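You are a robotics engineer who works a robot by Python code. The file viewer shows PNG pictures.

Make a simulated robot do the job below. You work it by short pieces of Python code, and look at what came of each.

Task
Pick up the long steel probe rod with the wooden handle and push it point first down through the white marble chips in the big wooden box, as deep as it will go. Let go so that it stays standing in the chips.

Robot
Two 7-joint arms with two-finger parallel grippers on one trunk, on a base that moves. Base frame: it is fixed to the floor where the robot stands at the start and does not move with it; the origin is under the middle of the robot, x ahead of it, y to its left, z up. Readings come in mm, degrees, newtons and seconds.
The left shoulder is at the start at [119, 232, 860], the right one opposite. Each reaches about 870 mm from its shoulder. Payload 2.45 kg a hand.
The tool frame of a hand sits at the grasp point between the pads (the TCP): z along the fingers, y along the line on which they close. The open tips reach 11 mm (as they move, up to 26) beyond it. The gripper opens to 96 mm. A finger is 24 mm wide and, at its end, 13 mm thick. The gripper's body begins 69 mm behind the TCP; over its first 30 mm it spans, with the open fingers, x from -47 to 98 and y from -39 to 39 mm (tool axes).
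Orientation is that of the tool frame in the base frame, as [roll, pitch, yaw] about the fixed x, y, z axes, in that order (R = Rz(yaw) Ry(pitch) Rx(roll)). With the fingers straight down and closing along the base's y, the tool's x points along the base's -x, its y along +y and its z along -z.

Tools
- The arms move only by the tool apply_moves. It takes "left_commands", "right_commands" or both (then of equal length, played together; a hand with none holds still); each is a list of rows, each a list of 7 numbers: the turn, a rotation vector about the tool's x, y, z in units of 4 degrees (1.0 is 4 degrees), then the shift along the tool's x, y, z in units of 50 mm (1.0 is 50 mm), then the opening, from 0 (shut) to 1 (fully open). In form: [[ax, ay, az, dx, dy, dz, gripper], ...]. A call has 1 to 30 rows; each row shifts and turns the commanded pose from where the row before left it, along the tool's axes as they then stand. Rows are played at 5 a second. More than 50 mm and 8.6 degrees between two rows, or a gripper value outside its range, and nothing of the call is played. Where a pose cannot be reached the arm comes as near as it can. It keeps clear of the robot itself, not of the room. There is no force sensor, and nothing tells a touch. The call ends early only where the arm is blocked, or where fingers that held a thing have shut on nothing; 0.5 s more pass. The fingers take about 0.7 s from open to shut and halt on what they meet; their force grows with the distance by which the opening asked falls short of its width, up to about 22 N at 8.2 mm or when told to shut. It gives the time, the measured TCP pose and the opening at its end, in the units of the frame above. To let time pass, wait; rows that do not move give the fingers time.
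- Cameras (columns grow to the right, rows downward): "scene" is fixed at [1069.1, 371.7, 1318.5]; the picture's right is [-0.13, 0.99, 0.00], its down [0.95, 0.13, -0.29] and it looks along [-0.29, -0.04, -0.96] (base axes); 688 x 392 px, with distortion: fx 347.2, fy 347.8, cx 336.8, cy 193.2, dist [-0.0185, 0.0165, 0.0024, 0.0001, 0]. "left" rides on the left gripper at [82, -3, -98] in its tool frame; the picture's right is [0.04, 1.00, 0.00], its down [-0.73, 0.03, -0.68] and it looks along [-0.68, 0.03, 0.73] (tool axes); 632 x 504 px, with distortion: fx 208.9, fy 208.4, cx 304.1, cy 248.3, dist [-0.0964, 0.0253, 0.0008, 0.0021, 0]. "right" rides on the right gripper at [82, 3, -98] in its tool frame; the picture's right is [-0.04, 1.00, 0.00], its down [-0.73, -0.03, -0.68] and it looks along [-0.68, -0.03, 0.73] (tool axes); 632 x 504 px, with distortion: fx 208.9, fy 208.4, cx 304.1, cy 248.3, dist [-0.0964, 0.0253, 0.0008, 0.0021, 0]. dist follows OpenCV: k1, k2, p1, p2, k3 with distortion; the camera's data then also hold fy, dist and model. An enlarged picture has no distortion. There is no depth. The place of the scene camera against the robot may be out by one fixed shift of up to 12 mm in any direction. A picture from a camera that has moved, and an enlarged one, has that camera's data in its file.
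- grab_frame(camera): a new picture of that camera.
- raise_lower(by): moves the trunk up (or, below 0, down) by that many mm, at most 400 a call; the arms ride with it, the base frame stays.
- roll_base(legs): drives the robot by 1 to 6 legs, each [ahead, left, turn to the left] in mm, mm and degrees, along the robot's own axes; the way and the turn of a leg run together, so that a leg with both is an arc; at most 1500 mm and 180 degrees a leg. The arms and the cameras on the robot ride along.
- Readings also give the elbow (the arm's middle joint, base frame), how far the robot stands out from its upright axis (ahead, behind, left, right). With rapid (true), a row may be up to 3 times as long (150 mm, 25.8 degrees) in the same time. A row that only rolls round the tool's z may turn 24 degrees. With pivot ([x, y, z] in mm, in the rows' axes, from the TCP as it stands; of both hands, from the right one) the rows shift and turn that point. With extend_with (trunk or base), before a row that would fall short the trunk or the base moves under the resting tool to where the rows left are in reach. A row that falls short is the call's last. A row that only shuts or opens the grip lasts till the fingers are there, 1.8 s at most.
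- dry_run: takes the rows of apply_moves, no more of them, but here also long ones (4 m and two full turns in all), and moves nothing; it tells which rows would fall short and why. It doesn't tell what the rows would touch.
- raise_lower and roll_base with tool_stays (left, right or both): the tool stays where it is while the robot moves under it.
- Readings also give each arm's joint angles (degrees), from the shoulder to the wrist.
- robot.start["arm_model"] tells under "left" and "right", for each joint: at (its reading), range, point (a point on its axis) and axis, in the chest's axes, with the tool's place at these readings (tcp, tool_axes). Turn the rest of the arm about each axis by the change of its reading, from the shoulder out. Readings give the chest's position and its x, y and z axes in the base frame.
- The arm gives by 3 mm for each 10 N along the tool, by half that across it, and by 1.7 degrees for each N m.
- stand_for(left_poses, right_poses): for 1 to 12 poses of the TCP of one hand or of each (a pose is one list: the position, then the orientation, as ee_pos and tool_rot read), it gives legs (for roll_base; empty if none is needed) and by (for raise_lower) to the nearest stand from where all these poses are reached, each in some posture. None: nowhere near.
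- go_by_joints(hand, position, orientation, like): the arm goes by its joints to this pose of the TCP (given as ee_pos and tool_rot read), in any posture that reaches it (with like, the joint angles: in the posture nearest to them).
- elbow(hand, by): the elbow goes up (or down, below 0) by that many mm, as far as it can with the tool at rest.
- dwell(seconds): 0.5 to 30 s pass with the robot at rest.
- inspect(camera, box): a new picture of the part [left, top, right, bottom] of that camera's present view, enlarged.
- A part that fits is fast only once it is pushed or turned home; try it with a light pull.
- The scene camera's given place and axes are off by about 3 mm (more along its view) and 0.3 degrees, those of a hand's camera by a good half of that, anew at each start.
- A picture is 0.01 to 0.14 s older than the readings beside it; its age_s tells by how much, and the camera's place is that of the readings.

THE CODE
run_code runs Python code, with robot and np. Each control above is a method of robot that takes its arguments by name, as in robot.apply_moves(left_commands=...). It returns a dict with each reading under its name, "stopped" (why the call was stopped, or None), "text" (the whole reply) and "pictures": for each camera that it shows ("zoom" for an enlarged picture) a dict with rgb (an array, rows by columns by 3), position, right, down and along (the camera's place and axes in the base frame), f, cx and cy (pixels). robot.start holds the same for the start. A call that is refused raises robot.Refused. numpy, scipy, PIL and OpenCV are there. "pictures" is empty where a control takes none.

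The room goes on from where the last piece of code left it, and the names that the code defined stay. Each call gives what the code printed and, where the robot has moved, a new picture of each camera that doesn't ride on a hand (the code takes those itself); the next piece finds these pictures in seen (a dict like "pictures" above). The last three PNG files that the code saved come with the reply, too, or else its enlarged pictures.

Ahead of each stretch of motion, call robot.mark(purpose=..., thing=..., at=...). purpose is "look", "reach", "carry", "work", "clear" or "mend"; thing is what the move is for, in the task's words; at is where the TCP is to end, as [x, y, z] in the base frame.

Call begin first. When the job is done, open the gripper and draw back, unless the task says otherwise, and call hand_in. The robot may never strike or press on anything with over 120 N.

Request:
begin()

```text
The code runs in /workdir/runs/start0.
time_s: 0.0
left_ee_pos: [412.1, 357.1, 487.8]
left_tool_rot: [180.0, 0.0, -179.9]
left_grip_width: 95.9
left_joint angles: [23.4, 48.2, -3.0, 126.3, 49.9, -106.3, 29.3]
left_elbow: [127.0, 484.9, 628.4]
right_ee_pos: [450.9, -28.9, 451.7]
right_tool_rot: [-179.8, -0.1, -180.0]
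right_grip_width: 95.9
right_joint angles: [86.5, 23.7, -88.6, 108.9, -122.0, 88.5, -94.8]
right_elbow: [395.7, -344.2, 686.8]
trunk travel left (down, up): [-36.0, 531.0]
robot x, y, heading: [-0.0, 0.7, 0.1]
stands out: [500.0, 276.0, 570.0, 399.0]
chest position: [106.4, 1.9, 867.3]
chest axes: [[0.8729, -0.0008, -0.488], [0.0, 1.0, -0.0017], [0.488, 0.0015, 0.8729]]
at 0 s; pictures: scene
```

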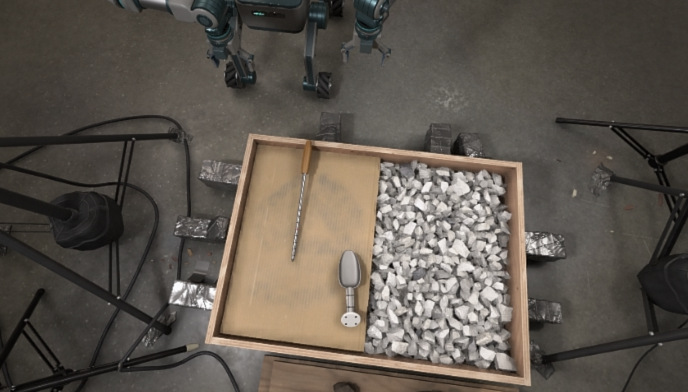

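```python
from PIL import Image
import json
print({k:v for k,v in robot.start.items() if k not in('pictures','text')})
P=robot.start['pictures']
for k,v in P.items(): print(k,{a:b for a,b in v.items() if a!='rgb'})
z=robot.inspect(camera='scene',box=[240,120,380,280])
print(z['text']); 
Image.fromarray(z['pictures']['zoom']['rgb']).save('z1.png')
for c in ['left','right']:
    g=robot.grab_frame(camera=c); Image.fromarray(g['pictures'][c]['rgb']).save(c+'.png'); print({a:b for a,b in g['pictures'][c].items() if a!='rgb'})
    globals()['g0'+c]=g['pictures'][c]
```

```text
{'stopped': None, 'time_s': 0.0, 'left_ee_pos': [412.1, 357.1, 487.8], 'left_tool_rot': [180.0, 0.0, -179.9], 'left_grip_width': 95.9, 'left_joint angles': [23.4, 48.2, -3.0, 126.3, 49.9, -106.3, 29.3], 'left_elbow': [127.0, 484.9, 628.4], 'right_ee_pos': [450.9, -28.9, 451.7], 'right_tool_rot': [-179.8, -0.1, -180.0], 'right_grip_width': 95.9, 'right_joint angles': [86.5, 23.7, -88.6, 108.9, -122.0, 88.5, -94.8], 'right_elbow': [395.7, -344.2, 686.8], 'trunk travel left (down, up)': [-36.0, 531.0], 'robot x, y, heading': [-0.0, 0.7, 0.1], 'stands out': [500.0, 276.0, 570.0, 399.0], 'chest position': [106.4, 1.9, 867.3], 'chest axes': [[0.8729, -0.0008, -0.488], [0.0, 1.0, -0.0017], [0.488, 0.0015, 0.8729]], 'arm_model': {'left': {'at': [23.36, 48.17, -2.99, 126.31, 49.95, -106.35, 29.3], 'range': [[-66.0, 170.0], [-23.0, 147.0], [-147.0, 147.0], [2.0, 144.0], [-164.0, 164.0], [-115.0, 115.0], [-172.0, 172.0]], 'point': [[14.5, 159.9, -0.5], [14.5, 230.9, -0.4], [42.0, 307.7, -63.2], [134.5, 486.0, -198.5], [217.8, 456.0, -140.4], [345.1, 354.8, 0.9], [372.2, 355.0, -47.0]], 'axis': [[0.0008, -1.0, -0.0015], [0.9157, 0.0002, 0.4019], [-0.2674, -0.7463, 0.6095], [0.252, -0.6647, -0.7033], [-0.5911, 0.4698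, -0.6557], [-0.4244, -0.8724, -0.2425], [-0.4918, -0.0027, 0.8707]], 'slides': [False, False, False, False, False, False, False], 'tcp': [446.7, 355.4, -179.0], 'tool_axes': [[-0.8707, -0.0007, -0.4918], [-0.0019, 1.0, 0.002], [0.4918, 0.0027, -0.8707]]}, 'right': {'at': [86.55, 23.72, -88.56, 108.9, -122.02, 88.51, -94.78], 'range': [[-66.0, 170.0], [-23.0, 147.0], [-147.0, 147.0], [2.0, 144.0], [-164.0, 164.0], [-115.0, 115.0], [-172.0, 172.0]], 'point': [[14.8, -162.9, -1.0], [14.9, -233.9, -1.1], [109.0, -275.2, -6.3], [341.0, -343.8, -18.3], [379.8, -245.3, -17.6], [397.9, -30.7, -13.2], [425.0, -30.6, -61.1]], 'axis': [[0.0008, -1.0, -0.0015], [-0.0544, 0.0015, -0.9985], [0.9145, -0.4015, -0.0504], [0.0443, -0.0244, 0.9987], [0.0843, 0.9962, 0.0206], [-0.8675, 0.0835, -0.4904], [0.4923, 0.0025, -0.8704]], 'slides': [False, False, False, False, False, False, False], 'tcp': [499.6, -30.2, -193.0], 'tool_axes': [[-0.8705, 0.0003, -0.4923], [-0.001, 1.0, 0.0023], [0.4923, 0.0025, -0.8704]]}}}
scene {'position': array([1069.1,  371.7, 1318.5]), 'right': array([-0.1316,  0.9913,  0.    ]), 'down': array([ 0.9481,  0.1259, -0.2918]), 'along': array([-0.2893, -0.0384, -0.9565]), 'f': 347.2, 'cx': 336.8, 'cy': 193.2, 'fy': 347.8, 'dist': array([-0.0185,  0.0165,  0.0024,  0.0001,  0.    ]), 'model': 'radial', 'age_s': 0.075}
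right {'position': array([368.7, -24.7, 549.1]), 'right': array([ 3.910e-02,  9.993e-01, -3.000e-04]), 'down': array([ 0.7348, -0.0285,  0.6777]), 'along': array([ 0.6772, -0.0267, -0.7354]), 'f': 208.9, 'cx': 304.1, 'cy': 248.3, 'fy': 208.4, 'dist': array([-0.0964,  0.0253,  0.0008,  0.0021,  0.    ]), 'model': 'radial', 'age_s': 0.039}
left {'position': array([330.4, 355. , 588.7]), 'right': array([-0.0412,  0.9992, -0.0019]), 'down': array([0.7343, 0.0316, 0.678 ]), 'along': array([ 0.6775,  0.0265, -0.735 ]), 'f': 208.9, 'cx': 304.1, 'cy': 248.3, 'fy': 208.4, 'dist': array([-0.0964,  0.0253,  0.0008,  0.0021,  0.    ]), 'model': 'radial', 'age_s': 0.016}
2.43 times; it has an f, cx and cy of its own
{'position': array([330.4, 355. , 588.7]), 'right': array([-0.0412,  0.9992, -0.0019]), 'down': array([0.7343, 0.0316, 0.678 ]), 'along': array([ 0.6775,  0.0265, -0.735 ]), 'f': 208.9, 'cx': 304.1, 'cy': 248.3, 'fy': 208.4, 'dist': array([-0.0964,  0.0253,  0.0008,  0.0021,  0.    ]), 'model': 'radial', 'age_s': 0.016}
{'position': array([368.7, -24.7, 549.1]), 'right': array([ 3.910e-02,  9.993e-01, -3.000e-04]), 'down': array([ 0.7348, -0.0285,  0.6777]), 'along': array([ 0.6772, -0.0267, -0.7354]), 'f': 208.9, 'cx': 304.1, 'cy': 248.3, 'fy': 208.4, 'dist': array([-0.0964,  0.0253,  0.0008,  0.0021,  0.    ]), 'model': 'radial', 'age_s': 0.039}
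at 0 s; pictures: z1.png, left.png, right.png
```

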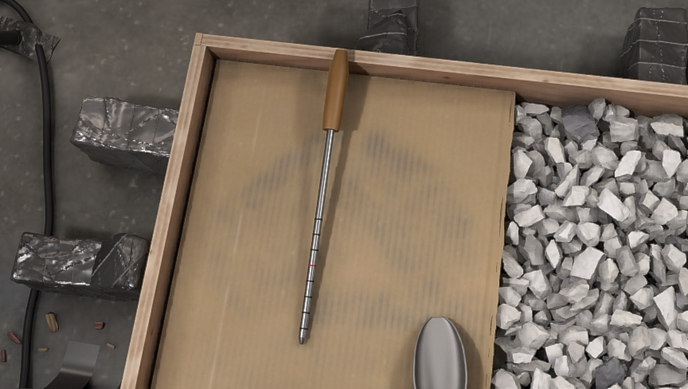

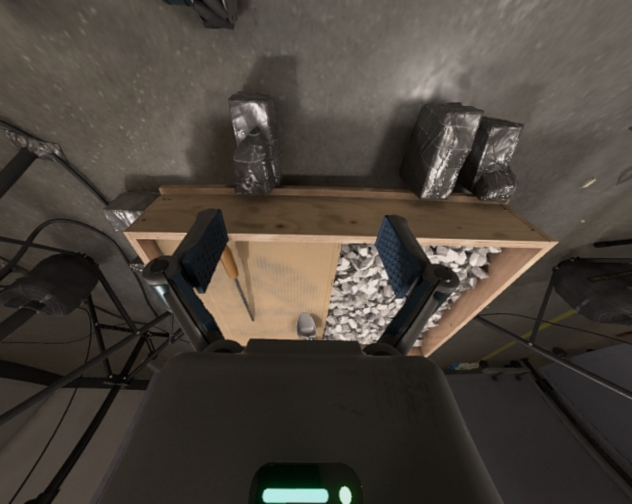

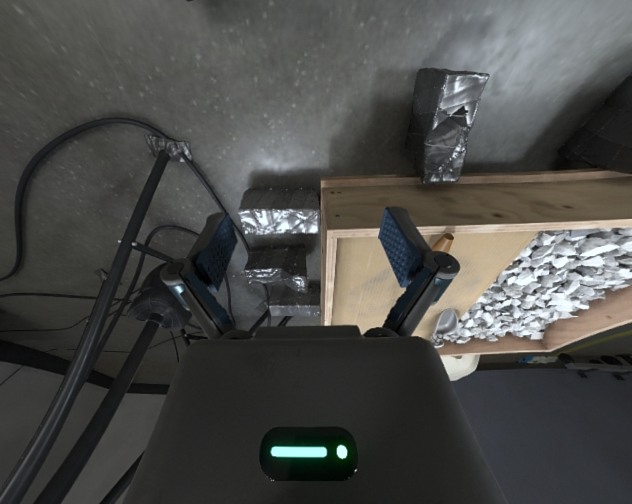

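```python
import cv2
from scipy.spatial.transform import Rotation as Rot
def ray(p,u,v):
    K=np.array([[p['f'],0,p['cx']],[0,p.get('fy',p['f']),p['cy']],[0,0,1.]])
    d=p.get('dist',None)
    d=np.zeros(5) if d is None else np.array(d,float)
    x,y=cv2.undistortPointsIter(np.array([[[u,v]]],float),K,d,None,None,(3,100,1e-9))[0,0]
    r=np.array(p['right'])*x+np.array(p['down'])*y+np.array(p['along'])
    return np.array(p['position'],float),r/np.linalg.norm(r)
def proj(p,X):
    X=np.atleast_2d(np.array(X,float))-np.array(p['position'])
    M=np.array([p['right'],p['down'],p['along']])
    c=X@M.T
    K=np.array([[p['f'],0,p['cx']],[0,p.get('fy',p['f']),p['cy']],[0,0,1.]])
    d=p.get('dist',None)
    d=np.zeros(5) if d is None else np.array(d,float)
    return cv2.projectPoints(c,np.zeros(3),np.zeros(3),K,d)[0][:,0]
def tri(*obs):
    A=np.zeros((3,3));b=np.zeros(3);rs=[ray(*o) for o in obs]
    for o,d in rs:
        M=np.eye(3)-np.outer(d,d);A+=M;b+=M@o
    X=np.linalg.solve(A,b)
    return X.round(1),[round(float(np.linalg.norm(np.cross(X-o,d))),1) for o,d in rs]
def onz(p,u,v,z):
    o,d=ray(p,u,v);return (o+d*(z-o[2])/d[2]).round(1)
def zoom(cam,box,name):
    z=robot.inspect(camera=cam,box=box);p=z['pictures']['zoom'];Image.fromarray(p['rgb']).save(name+'.png');print(name,z['text'],p['rgb'].shape);return p
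zs=zoom('scene',[250,130,350,200],'zs')
zl=zoom('left',[190,225,310,335],'zl')
zr=zoom('right',[410,205,490,270],'zr')
```

```text
zs 5.54 times; it has an f, cx and cy of its own (389, 688, 3)
zl 4.38 times; it has an f, cx and cy of its own (504, 632, 3)
zr 7.00 times; it has an f, cx and cy of its own (504, 632, 3)
at 0 s; pictures: zs.png, zl.png, zr.png
```

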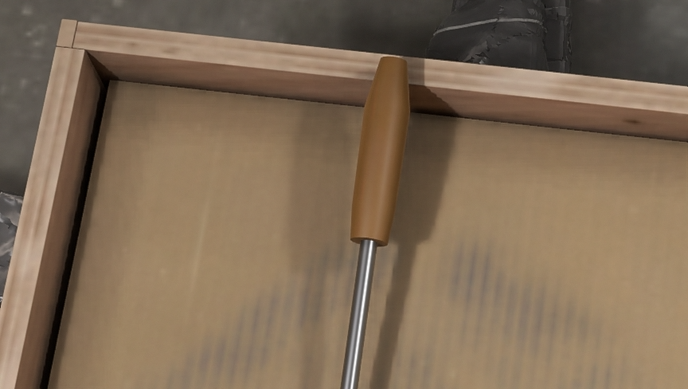

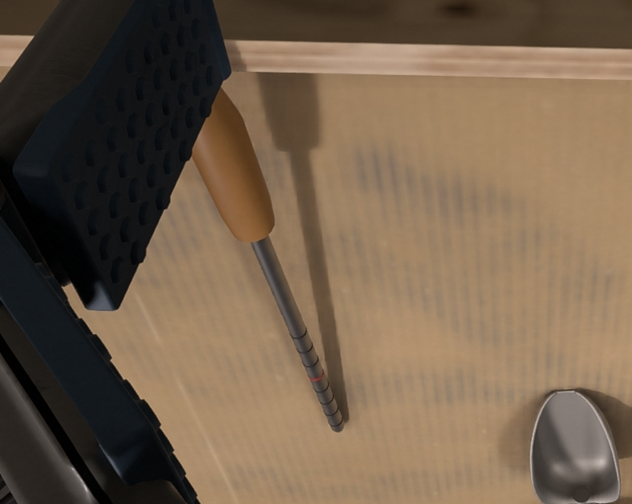

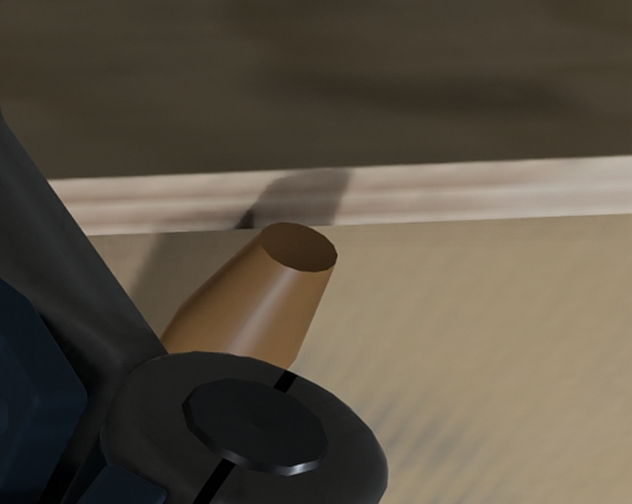

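```python
zs2=zoom('scene',[250,205,350,275],'zs2')
zs3=zoom('scene',[360,150,540,390],'zs3')
print('handle/steel joint',tri((zs,369,241),(zl,257,234)))
print('butt',tri((zs,393,60),(zr,298,247)))
print('corner near right outer',tri((zs,61,19),(g0right,329,230)),tri((zs,61,19),(g0left,124,232)))
sc=robot.start['pictures']['scene']
print('corner near left outer',tri((sc,523,162),(g0left,558,241)))
```

```text
zs2 5.56 times; it has an f, cx and cy of its own (389, 688, 3)
zs3 1.62 times; it has an f, cx and cy of its own (389, 688, 3)
handle/steel joint (array([704.5, 215.8, 287.2]), [4.6, 4.6])
butt (array([592.7, 214.3, 285. ]), [2.3, 2.3])
corner near right outer (array([584.3,  10.1, 270.4]), [1.6, 1.6]) (array([585.1,  10.4, 281. ]), [5.4, 5.4])
corner near left outer (array([572.1, 910.9, 276.8]), [3.4, 3.4])
at 0 s; pictures: zs2.png, zs3.png
```

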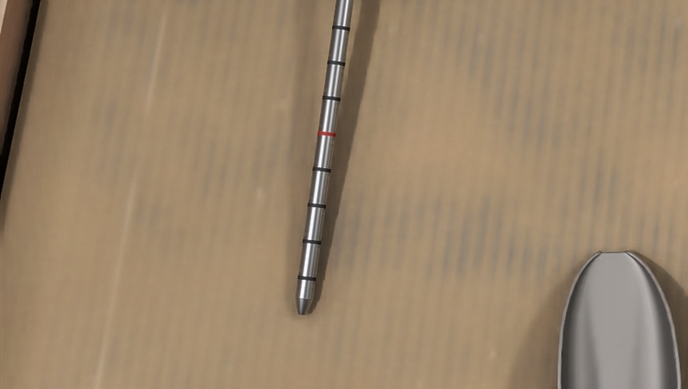

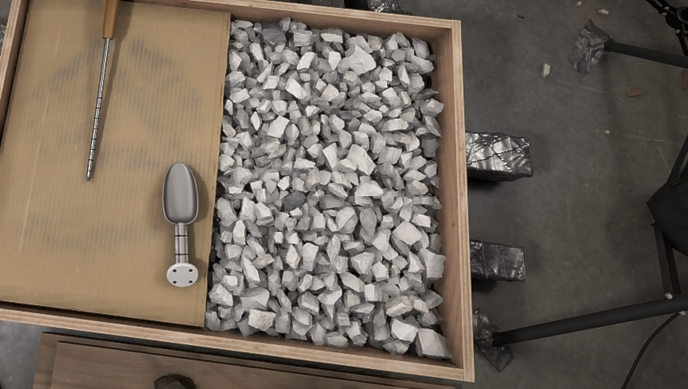

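```python
print('tip',tri((zs2,303,313),(zl,338,430)))
print('red',tri((zs2,327,133),(zl,318,377)))
zl2=zoom('left',[105,180,185,250],'zl2')
zr2=zoom('right',[300,165,390,245],'zr2')
zr3=zoom('right',[420,220,632,365],'zr3')
```

```text
tip (array([976.9, 218. , 251. ]), [6.4, 6.4])
red (array([879.5, 218.1, 265. ]), [4.8, 4.8])
zl2 6.58 times; it has an f, cx and cy of its own (504, 632, 3)
zr2 6.09 times; it has an f, cx and cy of its own (504, 632, 3)
zr3 2.75 times; it has an f, cx and cy of its own (504, 632, 3)
at 0 s; pictures: zl2.png, zr2.png, zr3.png
```

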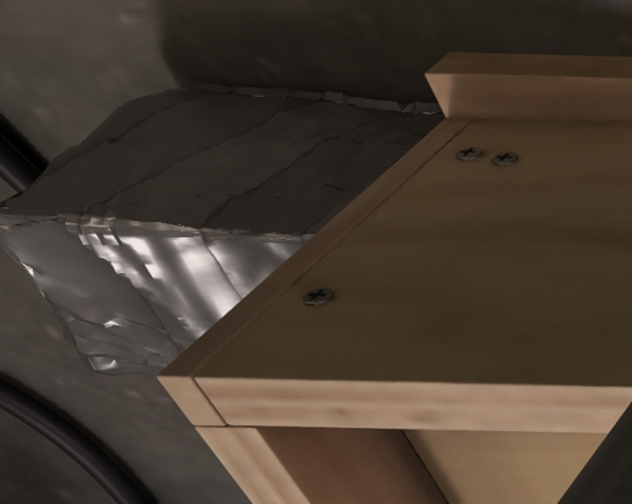

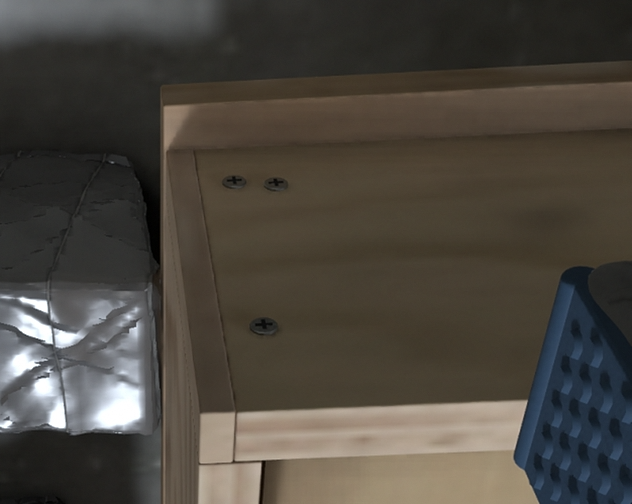

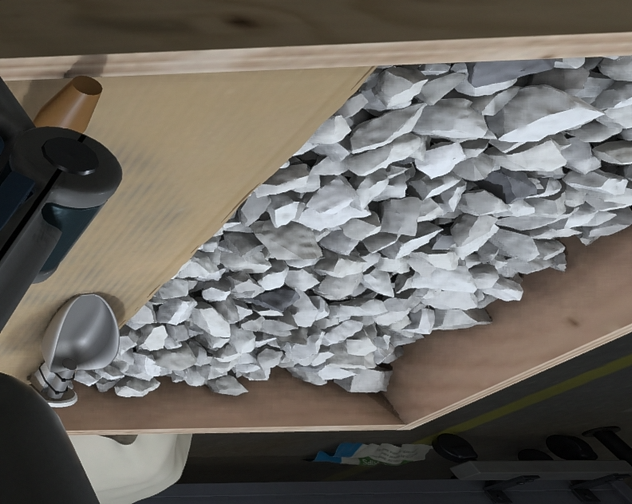

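```python
zl3=zoom('left',[285,235,405,345],'zl3')
zs4=zoom('scene',[365,150,465,225],'zs4')
zl4=zoom('left',[415,190,565,300],'zl4')
```

```text
zl3 4.41 times; it has an f, cx and cy of its own (504, 632, 3)
zs4 5.18 times; it has an f, cx and cy of its own (389, 688, 3)
zl4 3.69 times; it has an f, cx and cy of its own (504, 632, 3)
at 0 s; pictures: zl3.png, zs4.png, zl4.png
```

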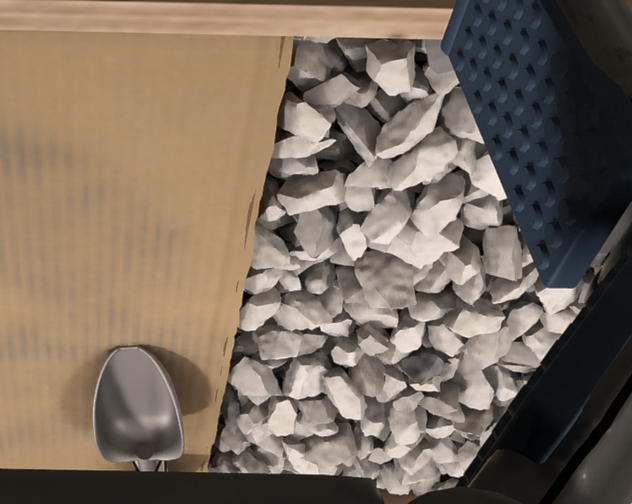

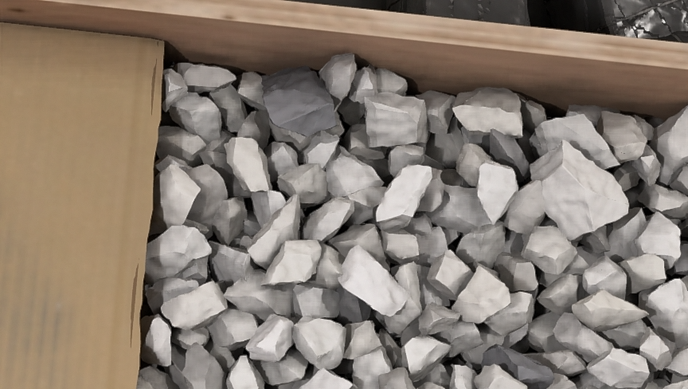

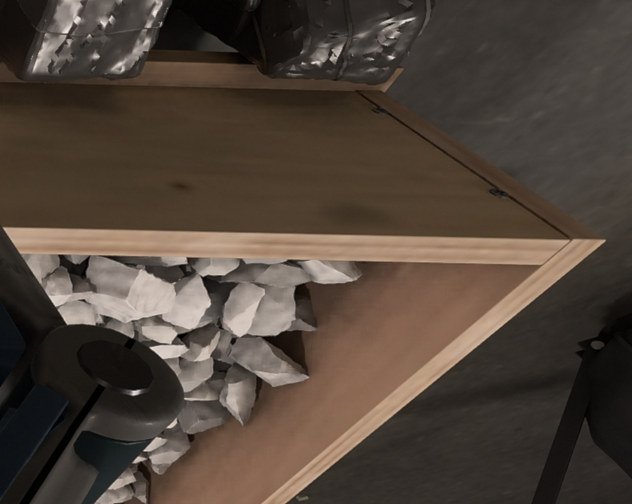

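```python
print('corner top',tri((zl2,158,376),(zr2,200,413)))
print('corner joint',tri((zl2,193,376),(zr2,235,411)))
print('corner joint inner',tri((zl2,227,425),(zr2,233,462)))
print('screw',tri((zl2,318,296),(zr2,263,326)))
print('screw',tri((zl2,469,153),(zr2,234,181)))
print('wall bottom',tri((zl2,446,118),(zr2,168,151)))
print('base plate top corner',tri((zl2,426,73),(zr2,162,106)))
print('base plate bot corner',tri((zl2,449,53),(zr2,161,86)))
print('scoop tip',tri((zl3,127,347),(zr3,88,295)), tri((zl3,127,347),(zs2,615,252)))
print('dark stone',tri((zl3,424,366),(zr3,277,298)), tri((zl3,424,366),(zs3,294,201)))
from scipy.optimize import least_squares
obs=[[(zs,61,19),(zl2,158,376),(zr2,200,413)],
[(zs,77,21),(zl2,193,376),(zr2,235,411)],
[(zs,73,48),(zl2,227,425),(zr2,233,462)],
[(zs2,615,252),(zl3,127,347),(zr3,88,295)],
[(zs2,303,313),(zl,338,430)],
[(zs2,327,133),(zl,318,377)],
[(zs3,461,20),(zl4,605,240)],
[(zs3,474,381),(zr3,408,429)],
]
def sh(p,s):
    q=dict(p);q['position']=np.array(p['position'])+s[:3]
    R=Rot.from_rotvec(np.radians(s[3:6]))
    for k in('right','down','along'): q[k]=R.apply(np.array(p[k]))
    return q
def trires(o):
    A=np.zeros((3,3));b=np.zeros(3);rs=[ray(*k) for k in o]
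    for oo,d in rs:
        M=np.eye(3)-np.outer(d,d);A+=M;b+=M@oo
    X=np.linalg.solve(A,b)
    return X,np.concatenate([np.cross(X-oo,d) for oo,d in rs])
def which(p):
    return 0 if p['position'][2]>1200 else (1 if p['position'][1]>200 else 2)
def f(s):
    r=[trires([(sh(p,s[6*which(p):6*which(p)+6]),u,v) for p,u,v in o])[1]/0.7 for o in obs]
    return np.concatenate(r+[s/np.array([7,7,8,.25,.25,.25]+[1.5,1.5,1.5,.2,.2,.2]*2)])
S=least_squares(f,np.zeros(18)).x;print(S.round(2).reshape(3,6))
def C(p): return sh(p,S[6*which(p):6*which(p)+6])
for o in obs: print(tri(*[(C(p),u,v) for p,u,v in o]))
print('handle/steel joint',tri((C(zs),369,241),(C(zl),257,234)))
print('butt',tri((C(zs),393,60),(C(zr),298,247)))
print('dark',tri((C(zl3),424,366),(C(zr3),277,298),(C(zs3),294,201)))
```

```text
corner top (array([580.3,   4.5, 281.5]), [3.0, 3.0])
corner joint (array([580.3,  13.8, 281. ]), [2.9, 2.9])
corner joint inner (array([597.7,  14.2, 281.6]), [3.0, 3.0])
screw (array([579.6,  25.7, 242.4]), [2.8, 2.8])
screw (array([579.3,  26.1, 155.7]), [2.7, 2.7])
wall bottom (array([579.6,   5.3, 131.4]), [2.7, 2.7])
base plate top corner (array([564.4,   3.2, 127.9]), [2.5, 2.5])
base plate bot corner (array([563.8,   3.7, 113. ]), [2.5, 2.5])
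scoop tip (array([915.8, 377.7, 244.2]), [5.2, 5.2]) (array([922.1, 383.5, 246.5]), [5.7, 5.7])
dark stone (array([956. , 602.5, 230.2]), [5.9, 5.9]) (array([963.7, 608.6, 232.9]), [4.1, 4.1])
[[-1.62 -5.02  2.28 -0.23  0.13 -0.1 ]
 [-0.53  0.24 -1.34  0.09  0.24  0.07]
 [ 0.6  -0.01  1.26  0.16 -0.27 -0.02]]
(array([581.5,   5.1, 280. ]), [0.2, 0.1, 0.2])
(array([581.4,  14.6, 279.7]), [0.1, 0.0, 0.1])
(array([599.1,  15.2, 279.9]), [0.6, 0.5, 0.2])
(array([917.2, 379.6, 244. ]), [0.5, 0.5, 0.3])
(array([973. , 213.9, 248.2]), [0.4, 0.4])
(array([875.3, 214.2, 263. ]), [1.1, 1.1])
(array([568.8, 901.3, 280.2]), [0.0, 0.0])
(array([1215.9,  906.7,  278.3]), [0.0, 0.0])
handle/steel joint (array([700.3, 212.1, 286.5]), [1.1, 1.1])
butt (array([589.9, 207.8, 294.3]), [0.8, 0.8])
dark (array([958.1, 604.8, 230.1]), [0.5, 0.9, 0.5])
at 0 s; pictures: none, as the robot has not moved
```

```python
zs5=zoom('scene',[195,0,500,170],'zs5')
zl5=zoom('left',[150,0,330,205],'zl5')
zr5=zoom('right',[380,55,520,195],'zr5')
```

```text
zs5 2.24 times; it has an f, cx and cy of its own (389, 688, 3)
zl5 2.18 times; it has an f, cx and cy of its own (504, 632, 3)
zr5 3.19 times; it has an f, cx and cy of its own (504, 632, 3)
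at 0 s; pictures: zs5.png, zl5.png, zr5.png
```

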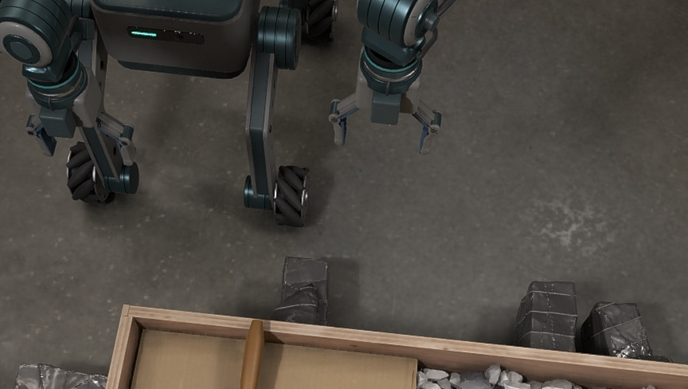

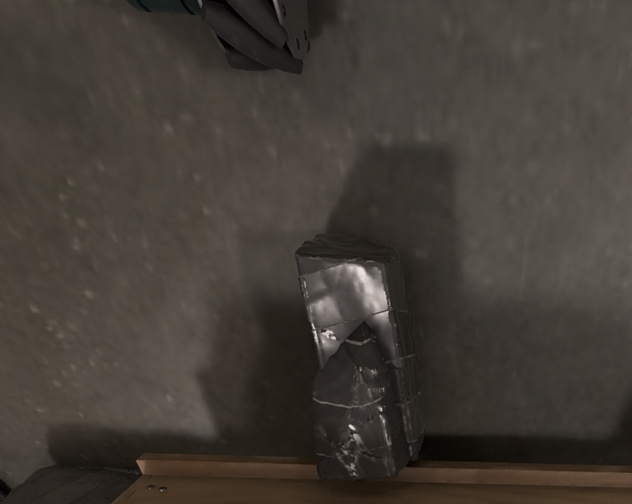

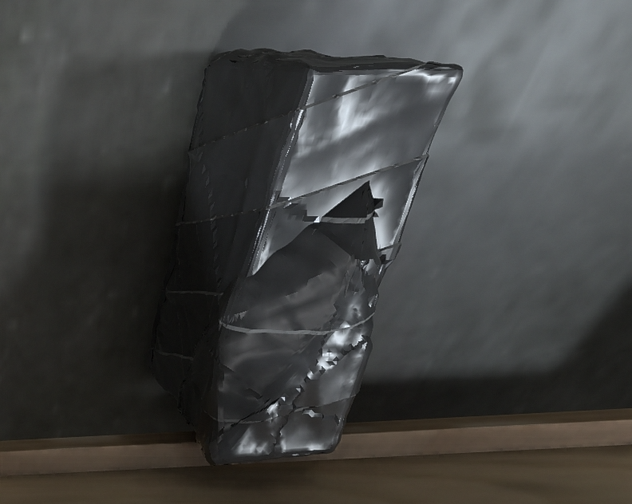

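```python
print('block corner',tri((C(zl5),297,256),(C(zr5),311,70),(C(zs5),286,257)),tri((C(zl5),386,263),(C(zr5),461,67),(C(zs5),327,260)))
print('block far',tri((C(zl5),319,476),(C(zr5),212,461)),tri((C(zl5),314,400),(C(zr5),220,323)))
print('wheel',onz(C(zs5),290,226,55),onz(C(zl5),300,72,75),onz(C(zs5),305,195,75),onz(C(zs5),90,203,55))
print('block2',onz(C(zs5),530,281,135),onz(C(zs5),575,283,135),onz(C(g0left),446,104,135),onz(C(g0left),483,112,135), tri((C(zs5),575,283),(C(g0left),483,112)))
zs6=zoom('scene',[325,0,410,70],'zs6')
zs7=zoom('scene',[285,135,330,180],'zs7')
zs8=zoom('scene',[185,0,270,75],'zs8')
```

```text
block corner (array([381.3, 212.7, 119. ]), [1.1, 1.4, 0.4]) (array([381.8, 284.6, 121.3]), [1.8, 3.2, 2.6])
block far (array([557.1, 209.7, 162.8]), [1.7, 1.7]) (array([492.6, 207. , 125.2]), [0.8, 0.8])
wheel [278.9 202.4  55. ] [274.4 225.5  75. ] [222.7 223.4  75. ] [ 278. -178.   55.]
block2 [382.5 632.9 135. ] [376.5 708.8 135. ] [363.3 622.7 135. ] [370.3 702.  135. ] (array([370.8, 711.2, 124.1]), [0.8, 0.8])
zs6 5.47 times; it has an f, cx and cy of its own (389, 688, 3)
zs7 8.62 times; it has an f, cx and cy of its own (389, 688, 3)
zs8 5.10 times; it has an f, cx and cy of its own (389, 688, 3)
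at 0 s; pictures: zs6.png, zs7.png, zs8.png
```

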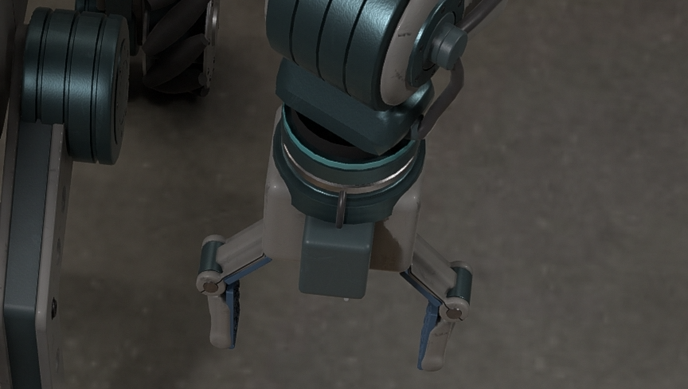

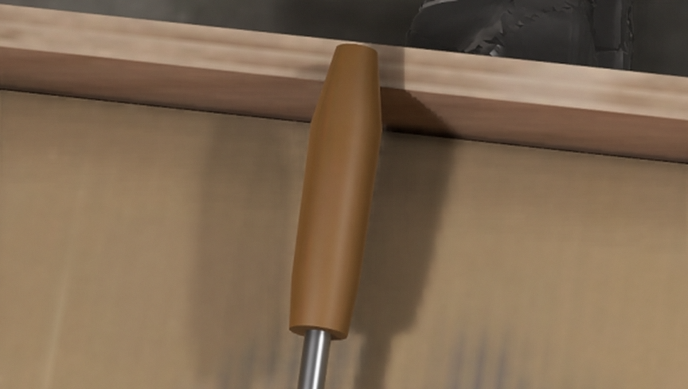

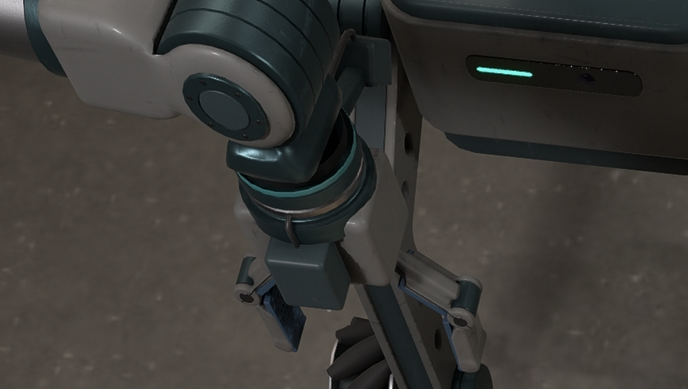

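```python
zl6=zoom('left',[205,240,275,325],'zl6')
print('butt',tri((C(zs7),355.5,49.5),(C(zr),298.5,247.5)))
print('front',tri((C(zs7),318.5,330.5),(C(zl),253,224)))
for a,b in [((335,47),(376,52)),((311,122),(382,130)),((295,260),(362,268)),((290,327),(347,334)),((301,360),(328,363))]:
    A=onz(C(zs7),*a,285);B=onz(C(zs7),*b,285);print((A+B)/2,np.linalg.norm(A-B))
for u,v in [(200,231),(400,222),(200,174),(400,165)]: print('rim r',onz(C(zr),u,v,280))
for u,v in [(300,73),(300,41)]: print('rim l',onz(C(zl),u,v,280))
for u,v in [(300,76),(300,35)]: print('rim s',onz(C(zs7),u,v,280))
```

```text
zl6 5.72 times; it has an f, cx and cy of its own (504, 632, 3)
butt (array([590. , 207.8, 294.5]), [0.8, 0.8])
front (array([698.1, 210.4, 281.8]), [0.0, 0.0])
[585.   206.95 285.  ] 15.700000000000017
[616.7  208.45 285.  ] 27.100737997331358
[672.75 210.4  285.  ] 25.200198411917302
[699.2  210.85 285.  ] 21.30000000000001
[711.4 211.3 285. ] 10.001999800039991
rim r [596.7 194.4 280. ]
rim r [595.9 240.7 280. ]
rim r [579.6 187.6 280. ]
rim r [578.9 232.4 280. ]
rim l [596.2 249.5 280. ]
rim l [578.1 252.3 280. ]
rim s [596.3 186.9 280. ]
rim s [579.4 184.2 280. ]
at 0 s; pictures: zl6.png
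```

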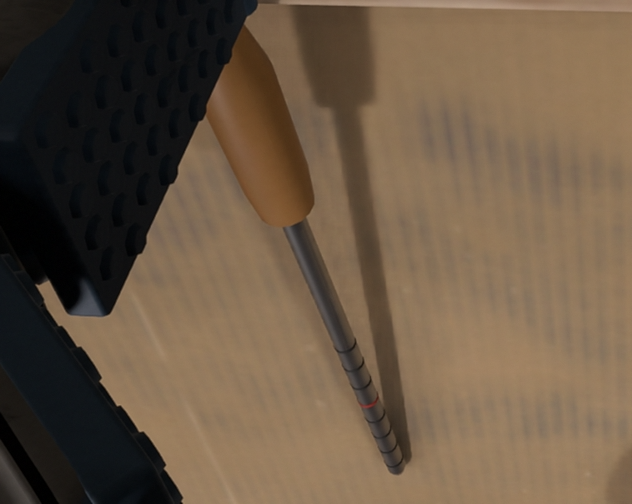

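```python
def Rof(rpy): return Rot.from_euler('xyz',rpy,degrees=True)
def pose(r): return np.array(r['left_ee_pos'],float),Rof(r['left_tool_rot'])
def rows_from(p0,R0,poses,grips):
    rows=[];p,R=p0,R0
    if np.isscalar(grips): grips=[grips]*len(poses)
    for (q,Q),g in zip(poses,grips):
        rv=np.degrees((R.inv()*Q).as_rotvec())/4; d=R.inv().apply(q-p)/50
        rows.append([*map(float,rv),*map(float,d),float(g)]);p,R=q,Q
    return rows
def chk(rows):
    a=np.array(rows);return len(a),round(np.linalg.norm(a[:,:3],axis=1).max()*4,2),round(np.linalg.norm(a[:,3:6],axis=1).max()*50,1)
def slerp(A,B,s): return A*Rot.from_rotvec((A.inv()*B).as_rotvec()*s)
def ease(n,a=0.2,b=0.2):
    t=(np.arange(n)+.5)/n;v=np.ones(n)
    if a>0: v=np.minimum(v,t/a+0.1)
    if b>0: v=np.minimum(v,(1-t)/b+0.1)
    return np.cumsum(v)/v.sum()
def bez(P,s):
    P=[np.array(p,float) for p in P]
    while len(P)>1: P=[a*(1-s)+b*s for a,b in zip(P[:-1],P[1:])]
    return P[0]
Rdown=Rof([180,0,180])
def Rp(pitch,yaw=0): return Rot.from_euler('z',yaw,degrees=True)*Rot.from_euler('y',-(90-pitch),degrees=True)*Rdown
butt=np.array([590,207.8,294.3]);tip=np.array([973,213.9,248.2]);ax=(tip-butt)/np.linalg.norm(tip-butt)
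G=butt+55*ax;RG=Rp(12,1.0);print(G,RG.as_matrix().round(3),RG.as_euler('xyz',degrees=True))
PG=G+np.array([-45,0,50])
p0,R0=pose(robot.start)
ss=ease(13)
poses=[(bez([p0,[500,215,440],PG],s),slerp(R0,RG,s)) for s in ss]
rows1=rows_from(p0,R0,poses,[1-0.35*s for s in ss]);print(chk(rows1))
rows2=rows_from(PG,RG,[(PG+(G-PG)*s,RG) for s in ease(5)],0.65)
up=[(np.array([645,209,248+335*np.sin(np.radians(a-5))+10]),Rp(a,1)) for a in np.linspace(20,90,10)]
rows3=rows_from(G,RG,up,0.65)
print(robot.dry_run(left_commands=rows1+rows2+rows3)['text'])
print('hump',tri((C(zl5),365,320),(C(zr5),368,182)),tri((C(zl5),383,401),(C(zr5),375,313)),tri((C(zl5),353,440),(C(zr5),272,410)))
print('tripod',onz(C(sc),557,120,0),onz(C(sc),602,180,0))
```

```text
[644.59903569 208.669593   287.72815784] [[-0.208 -0.017  0.978]
 [-0.004  1.     0.017]
 [-0.978  0.    -0.208]] [ 180.   78. -179.]
(13, np.float64(7.13), np.float64(29.7))
every row is in reach
hump (array([426.3, 263.5, 117.1]), [2.0, 2.0]) (array([483.9, 278.5, 146.8]), [0.1, 0.1]) (array([530.3, 244.3, 144.4]), [5.7, 5.7])
tripod [ 217.7 1199.4    0. ] [ 469.4 1363.4    0. ]
at 0 s; pictures: scene
```

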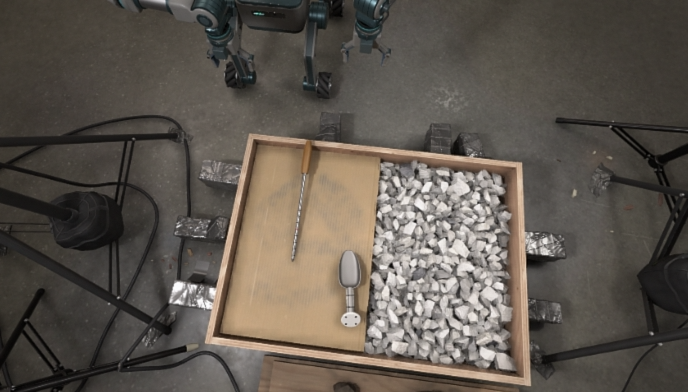

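```python
robot.mark(purpose='reach',thing='wooden handle of the probe rod',at=G.round(1).tolist())
def show(r):
    print({k:r[k] for k in ['stopped','time_s','left_ee_pos','left_tool_rot','left_grip_width','left_joint angles','left_elbow','robot x, y, heading','chest position'] if k in r})
def snap(name='left',cam='left'):
    g=robot.grab_frame(camera=cam)['pictures'][cam];Image.fromarray(g['rgb']).save(name+'.png');return g
r=robot.apply_moves(left_commands=rows1);print(r['text'])
cp,cR=PG.copy(),RG
g1=snap()
print(proj(g1,[butt,butt+110*ax,tip]))
z=zoom('left',[230,100,390,260],'zl')
print(proj(z,[butt,butt+110*ax,tip]))
```

```text
time_s: 3.7
left_ee_pos: [599.1, 207.5, 340.1]
left_tool_rot: [-179.8, 77.9, -178.5]
left_grip_width: 62.6
left_joint angles: [22.6, -13.9, 13.5, 78.8, -61.5, 12.6, 46.2]
left_elbow: [111.5, 155.9, 522.6]
right_ee_pos: [450.6, -30.8, 451.9]
right_tool_rot: [-179.9, -0.1, -180.0]
right_grip_width: 95.9
right_joint angles: [86.6, 23.6, -88.6, 108.8, -121.9, 88.6, -94.8]
right_elbow: [395.1, -344.4, 687.2]
left joints allow a turn about the tool's z of: [60.0, -230.0]
trunk travel left (down, up): [-36.0, 531.0]
robot x, y, heading: [-0.0, 0.7, 0.1]
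stands out: [624.0, 276.0, 300.0, 400.0]
chest position: [105.8, -0.2, 868.6]
chest axes: [[0.8729, 0.0, -0.4879], [0.0001, 1.0, 0.0002], [0.4879, -0.0002, 0.8729]]
[[308.48363629 159.40145201]
 [305.48998445 128.5881316 ]
 [303.75403772 110.78637406]]
zl 2.97 times; it has an f, cx and cy of its own (504, 632, 3)
[[311.50133293 199.60731482]
 [302.28806397 100.97385356]
 [296.78483495  42.05855125]]
at 4 s; pictures: scene, left.png, zl.png
```

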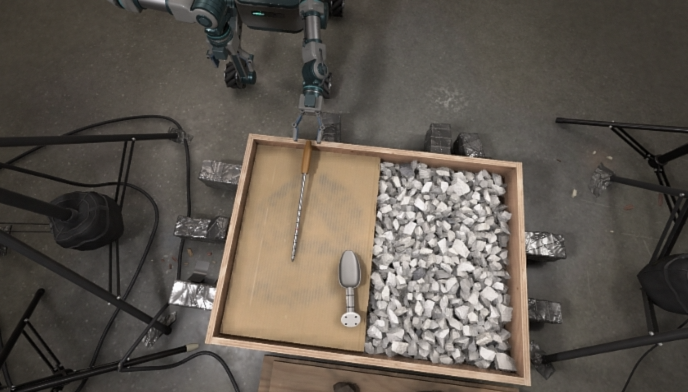

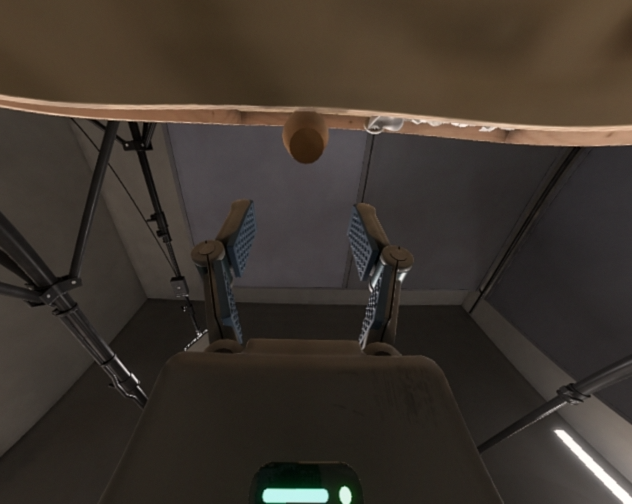

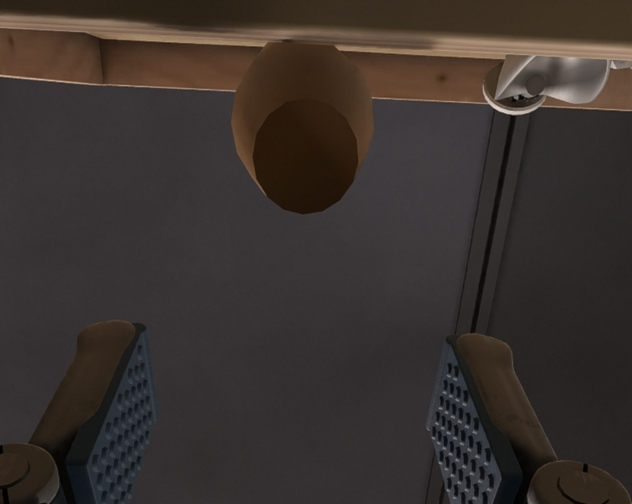

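```python
zb=z
def onx(p,u,v,x):
    o,d=ray(p,u,v);return (o+d*(x-o[0])/d[0]).round(1)
print(zb['position'])
print('butt',onx(zb,305.5,156,590),onx(zb,254,156,590),onx(zb,357,156,590),onx(zb,305,99,590),onx(zb,305,213,590))
print('wide',onx(zb,232,118,620),onx(zb,374,120,620))
print('rim outer',onx(zb,305,27,578.5),'inner',onx(zb,305,42,596), 'far rim',onx(zb,200,89,1225))
print(tri((zb,305.5,156),(zr,298.5,247.5)),tri((zb,305.5,156),(C(zs7),355.5,49.5)))
zs9=zoom('scene',[275,95,345,180],'zs9')
# finger geometry in tool frame
p,R=pose(r)
def tl(p_,R_,X): return R_.inv().apply(np.array(X)-p_).round(1)
def on_tool(pic,u,v,axis,val,p_,R_):
    o,d=ray(pic,u,v);o=R_.inv().apply(o-p_);d=R_.inv().apply(d);return (o+d*(val-o[axis])/d[axis]).round(1)
for u,v,y in [(146,325,-31.3),(157,418,-31.3),(448,338,31.3),(427,430,31.3)]: print('pad corner',on_tool(zb,u,v,1,y,p,R))
for u,v,y in [(228,244,-31.3),(240,277,-31.3),(373,248,31.3),(358,280,31.3)]: print('pad base',on_tool(g1,u,v,1,y,p,R))
```

```text
[486.6 202.3 281.4]
butt [590.  206.6 288.3] [590.  198.9 288.6] [590.  214.3 288. ] [590.  206.2 281. ] [590.  206.9 296.3]
wide [620.  193.8 284.5] [620.  220.5 283.8]
rim outer [578.5 205.4 273.6] inner [596.  206.1 273.9] far rim [1225.   123.6  274.2]
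(array([590.1, 207.4, 289. ]), [1.0, 1.0]) (array([586.4, 206.9, 288. ]), [0.5, 0.5])
zs9 4.56 times; it has an f, cx and cy of its own (389, 688, 3)
pad corner [ 15.8 -31.3  14.6]
pad corner [ -6.6 -31.3  12.6]
pad corner [13.9 31.3 17. ]
pad corner [-10.9  31.3  16.7]
pad base [ 24.7 -31.3 -35.6]
pad base [  0.1 -31.3 -32.5]
pad base [ 18.   31.3 -27.9]
pad base [-10.5  31.3 -23.8]
at 4 s; pictures: zs9.png
```

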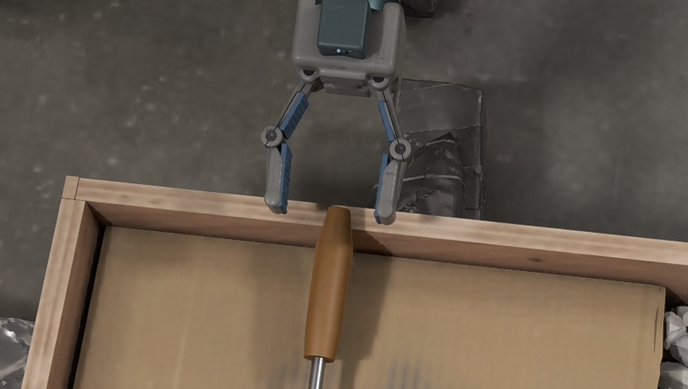

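```python
butt=np.array([590,206.9,288.5]);G=butt+55*ax+np.array([0,0,0.7]);print(G)
robot.mark(purpose='reach',thing='wooden handle of the probe rod',at=G.round(1).tolist())
p,R=pose(r)
rows=rows_from(p,R,[(bez([p,(p+G)/2+np.array([3,0,3]),G],s),slerp(R,RG,s)) for s in ease(6,0.25,0.45)],0.65)
r=robot.apply_moves(left_commands=rows);show(r)
g2=snap();zs10=zoom('scene',[280,120,340,185],'zs10')
```

```text
[644.59903569 207.769593   282.62815784]
{'stopped': None, 'time_s': 5.3, 'left_ee_pos': [643.2, 208.2, 281.7], 'left_tool_rot': [-179.8, 78.1, -179.2], 'left_grip_width': 62.6, 'left_joint angles': [38.8, -15.6, 30.2, 51.5, -55.0, 27.2, 26.4], 'left_elbow': [203.9, 153.1, 534.8], 'robot x, y, heading': [-0.0, 0.7, 0.1], 'chest position': [106.1, -0.2, 868.5]}
zs10 5.97 times; it has an f, cx and cy of its own (389, 688, 3)
at 5 s; pictures: scene, left.png, zs10.png
```

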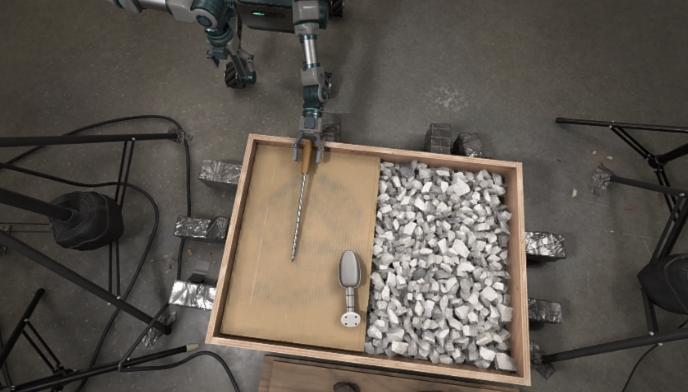

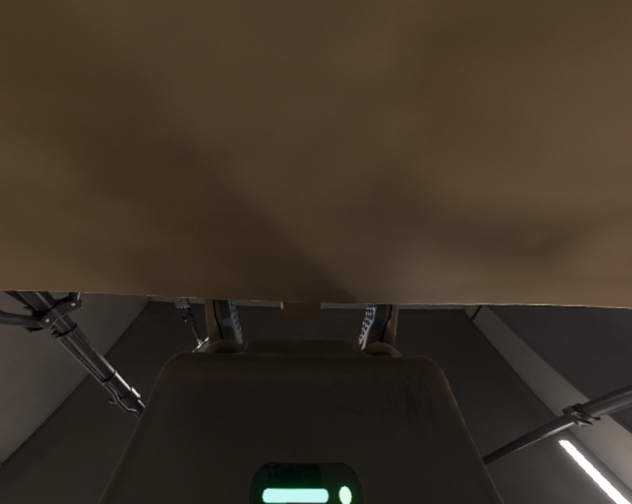

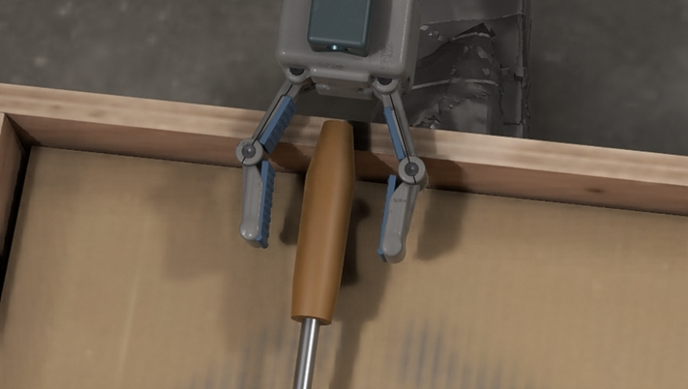

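```python
r=robot.apply_moves(left_commands=[[0,0,0,0,0,0,0]]);show(r)
zs10=zoom('scene',[280,120,340,185],'zs10')
```

```text
{'stopped': None, 'time_s': 6.1, 'left_ee_pos': [643.3, 208.0, 281.4], 'left_tool_rot': [179.9, 78.0, -179.6], 'left_grip_width': 29.2, 'left_joint angles': [38.8, -15.6, 30.2, 51.5, -55.0, 27.1, 26.3], 'left_elbow': [203.9, 153.1, 534.8], 'robot x, y, heading': [-0.0, 0.7, 0.1], 'chest position': [106.2, -0.2, 868.5]}
zs10 5.97 times; it has an f, cx and cy of its own (389, 688, 3)
at 6 s; pictures: scene, zs10.png
```

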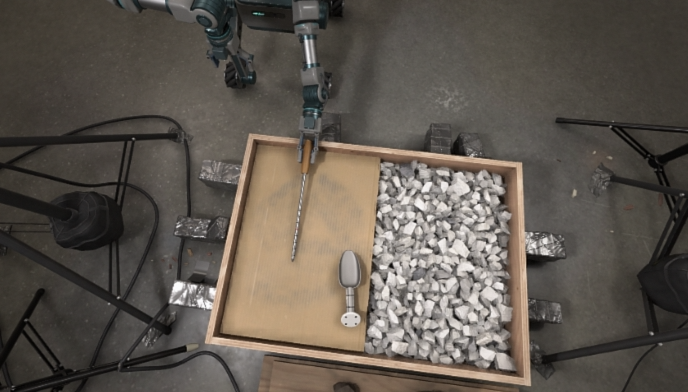

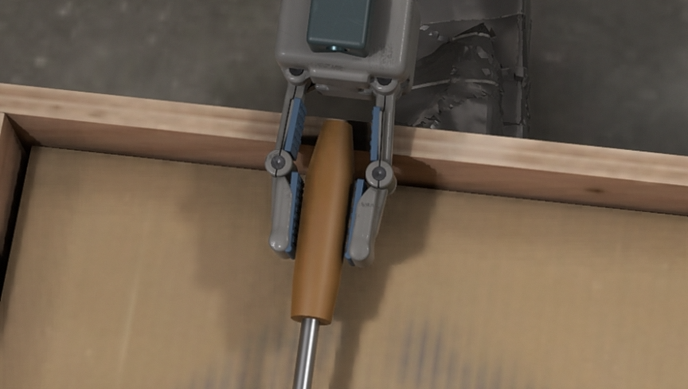

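```python
zc=zoom('scene',[385,185,495,247],'zc')
im=zc['rgb'].copy()
for x in range(700,851,50):
    for y in range(550,801,50):
        u,v=proj(C(zc),[x,y,235])[0];cv2.circle(im,(int(u),int(v)),2,(255,0,0),-1)
        if x==700 or y==550: cv2.putText(im,f'{x},{y}',(int(u)+3,int(v)),0,0.35,(255,255,0),1)
Image.fromarray(cv2.resize(im,None,fx=1.8,fy=1.8,interpolation=cv2.INTER_CUBIC)).save('zc.png')
for X in (740,780,820):
    print(X,robot.stand_for(left_poses=[[X,660,620,180,0,180],[X,660,430,180,0,180]])['text'])
```

```text
zc 6.23 times; it has an f, cx and cy of its own (389, 688, 3)
740 legs: [[225.0, 225.0, 0.0]]
by: 0.0
780 legs: [[225.0, 225.0, 0.0]]
by: 0.0
820 legs: [[300.0, 225.0, 0.0]]
by: 0.0
at 6 s; pictures: scene, zc.png
```

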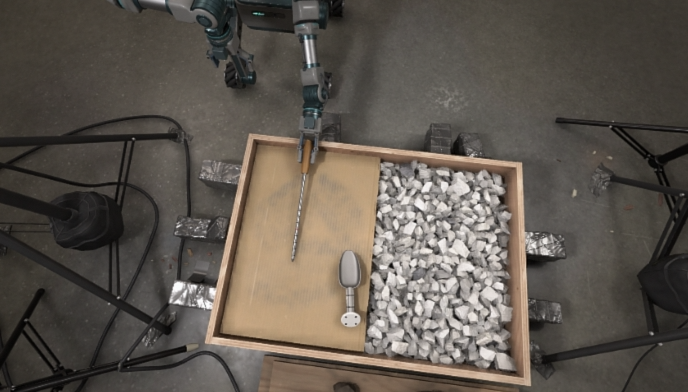

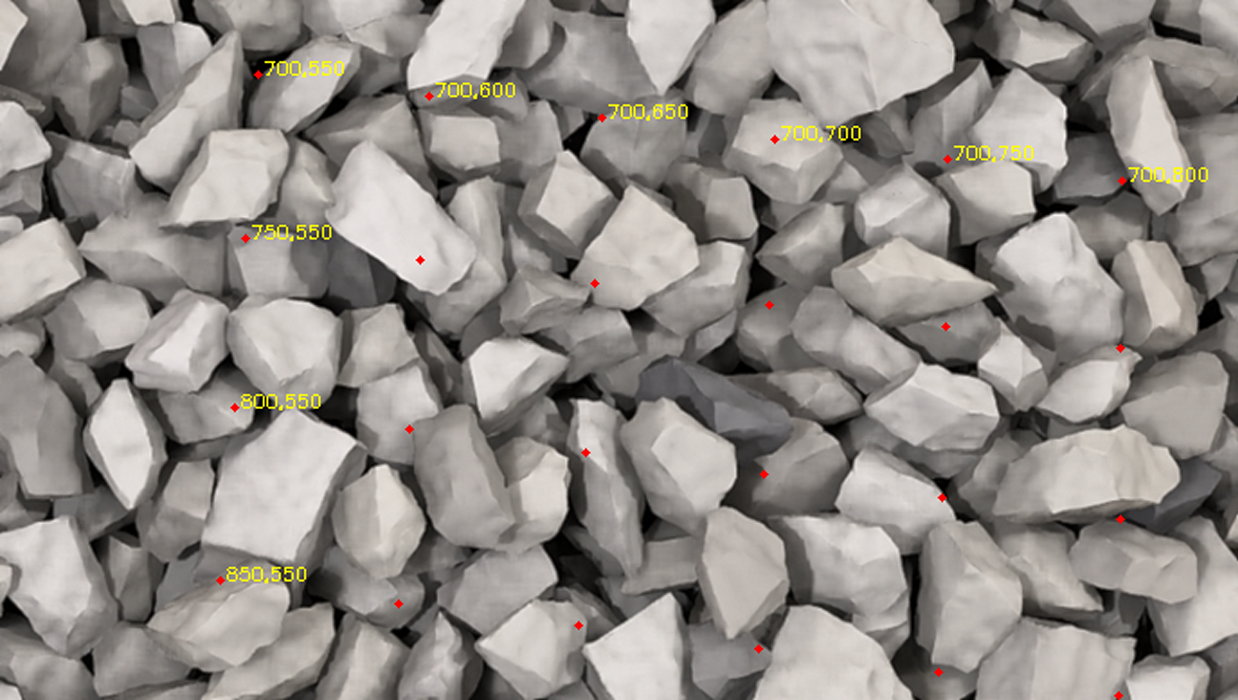

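```python
p,R=pose(r)
def liftpose(s):
    # s in 0..1
    a=12+80*np.clip((s-0.06)/0.94,0,1)
    z=p[2]+331*(np.sin(np.radians(min(a,90)))-np.sin(np.radians(12)))+32*min(s/0.10,1)+55*np.clip((s-0.6)/0.4,0,1)**2
    y=p[1]+(310-p[1])*np.clip((s-0.35)/0.65,0,1)**1.7
    x=p[0]+(630-p[0])*s
    return np.array([x,y,z]),Rp(a,0.4*(1-s))
poses=[liftpose(s) for s in ease(22,0.18,0.2)]
rows=rows_from(p,R,poses,0);print(chk(rows),poses[-1][0])
d=robot.dry_run(left_commands=rows);print(d['text'])
if 'every row is in reach' in d['text']:
    robot.mark(purpose='carry',thing='probe rod',at=[780,610,630])
    r=robot.apply_moves(left_commands=rows);show(r)
    g3=snap();z3=zoom('left',[200,90,410,350],'zl');g3r=snap('right','right')
```

```text
(22, np.float64(4.57), np.float64(32.3)) [630.         310.         630.58123034]
every row is in reach
{'stopped': None, 'time_s': 11.6, 'left_ee_pos': [630.4, 309.3, 631.3], 'left_tool_rot': [-180.0, -1.7, -179.8], 'left_grip_width': 29.2, 'left_joint angles': [85.7, 39.5, -39.3, 87.9, 62.0, -115.5, 31.1], 'left_elbow': [361.5, 436.9, 725.6], 'robot x, y, heading': [-0.0, 0.7, 0.1], 'chest position': [108.5, 1.1, 867.3]}
zl 1.81 times; it has an f, cx and cy of its own (504, 632, 3)
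at 12 s; pictures: scene, left.png, zl.png, right.png
```

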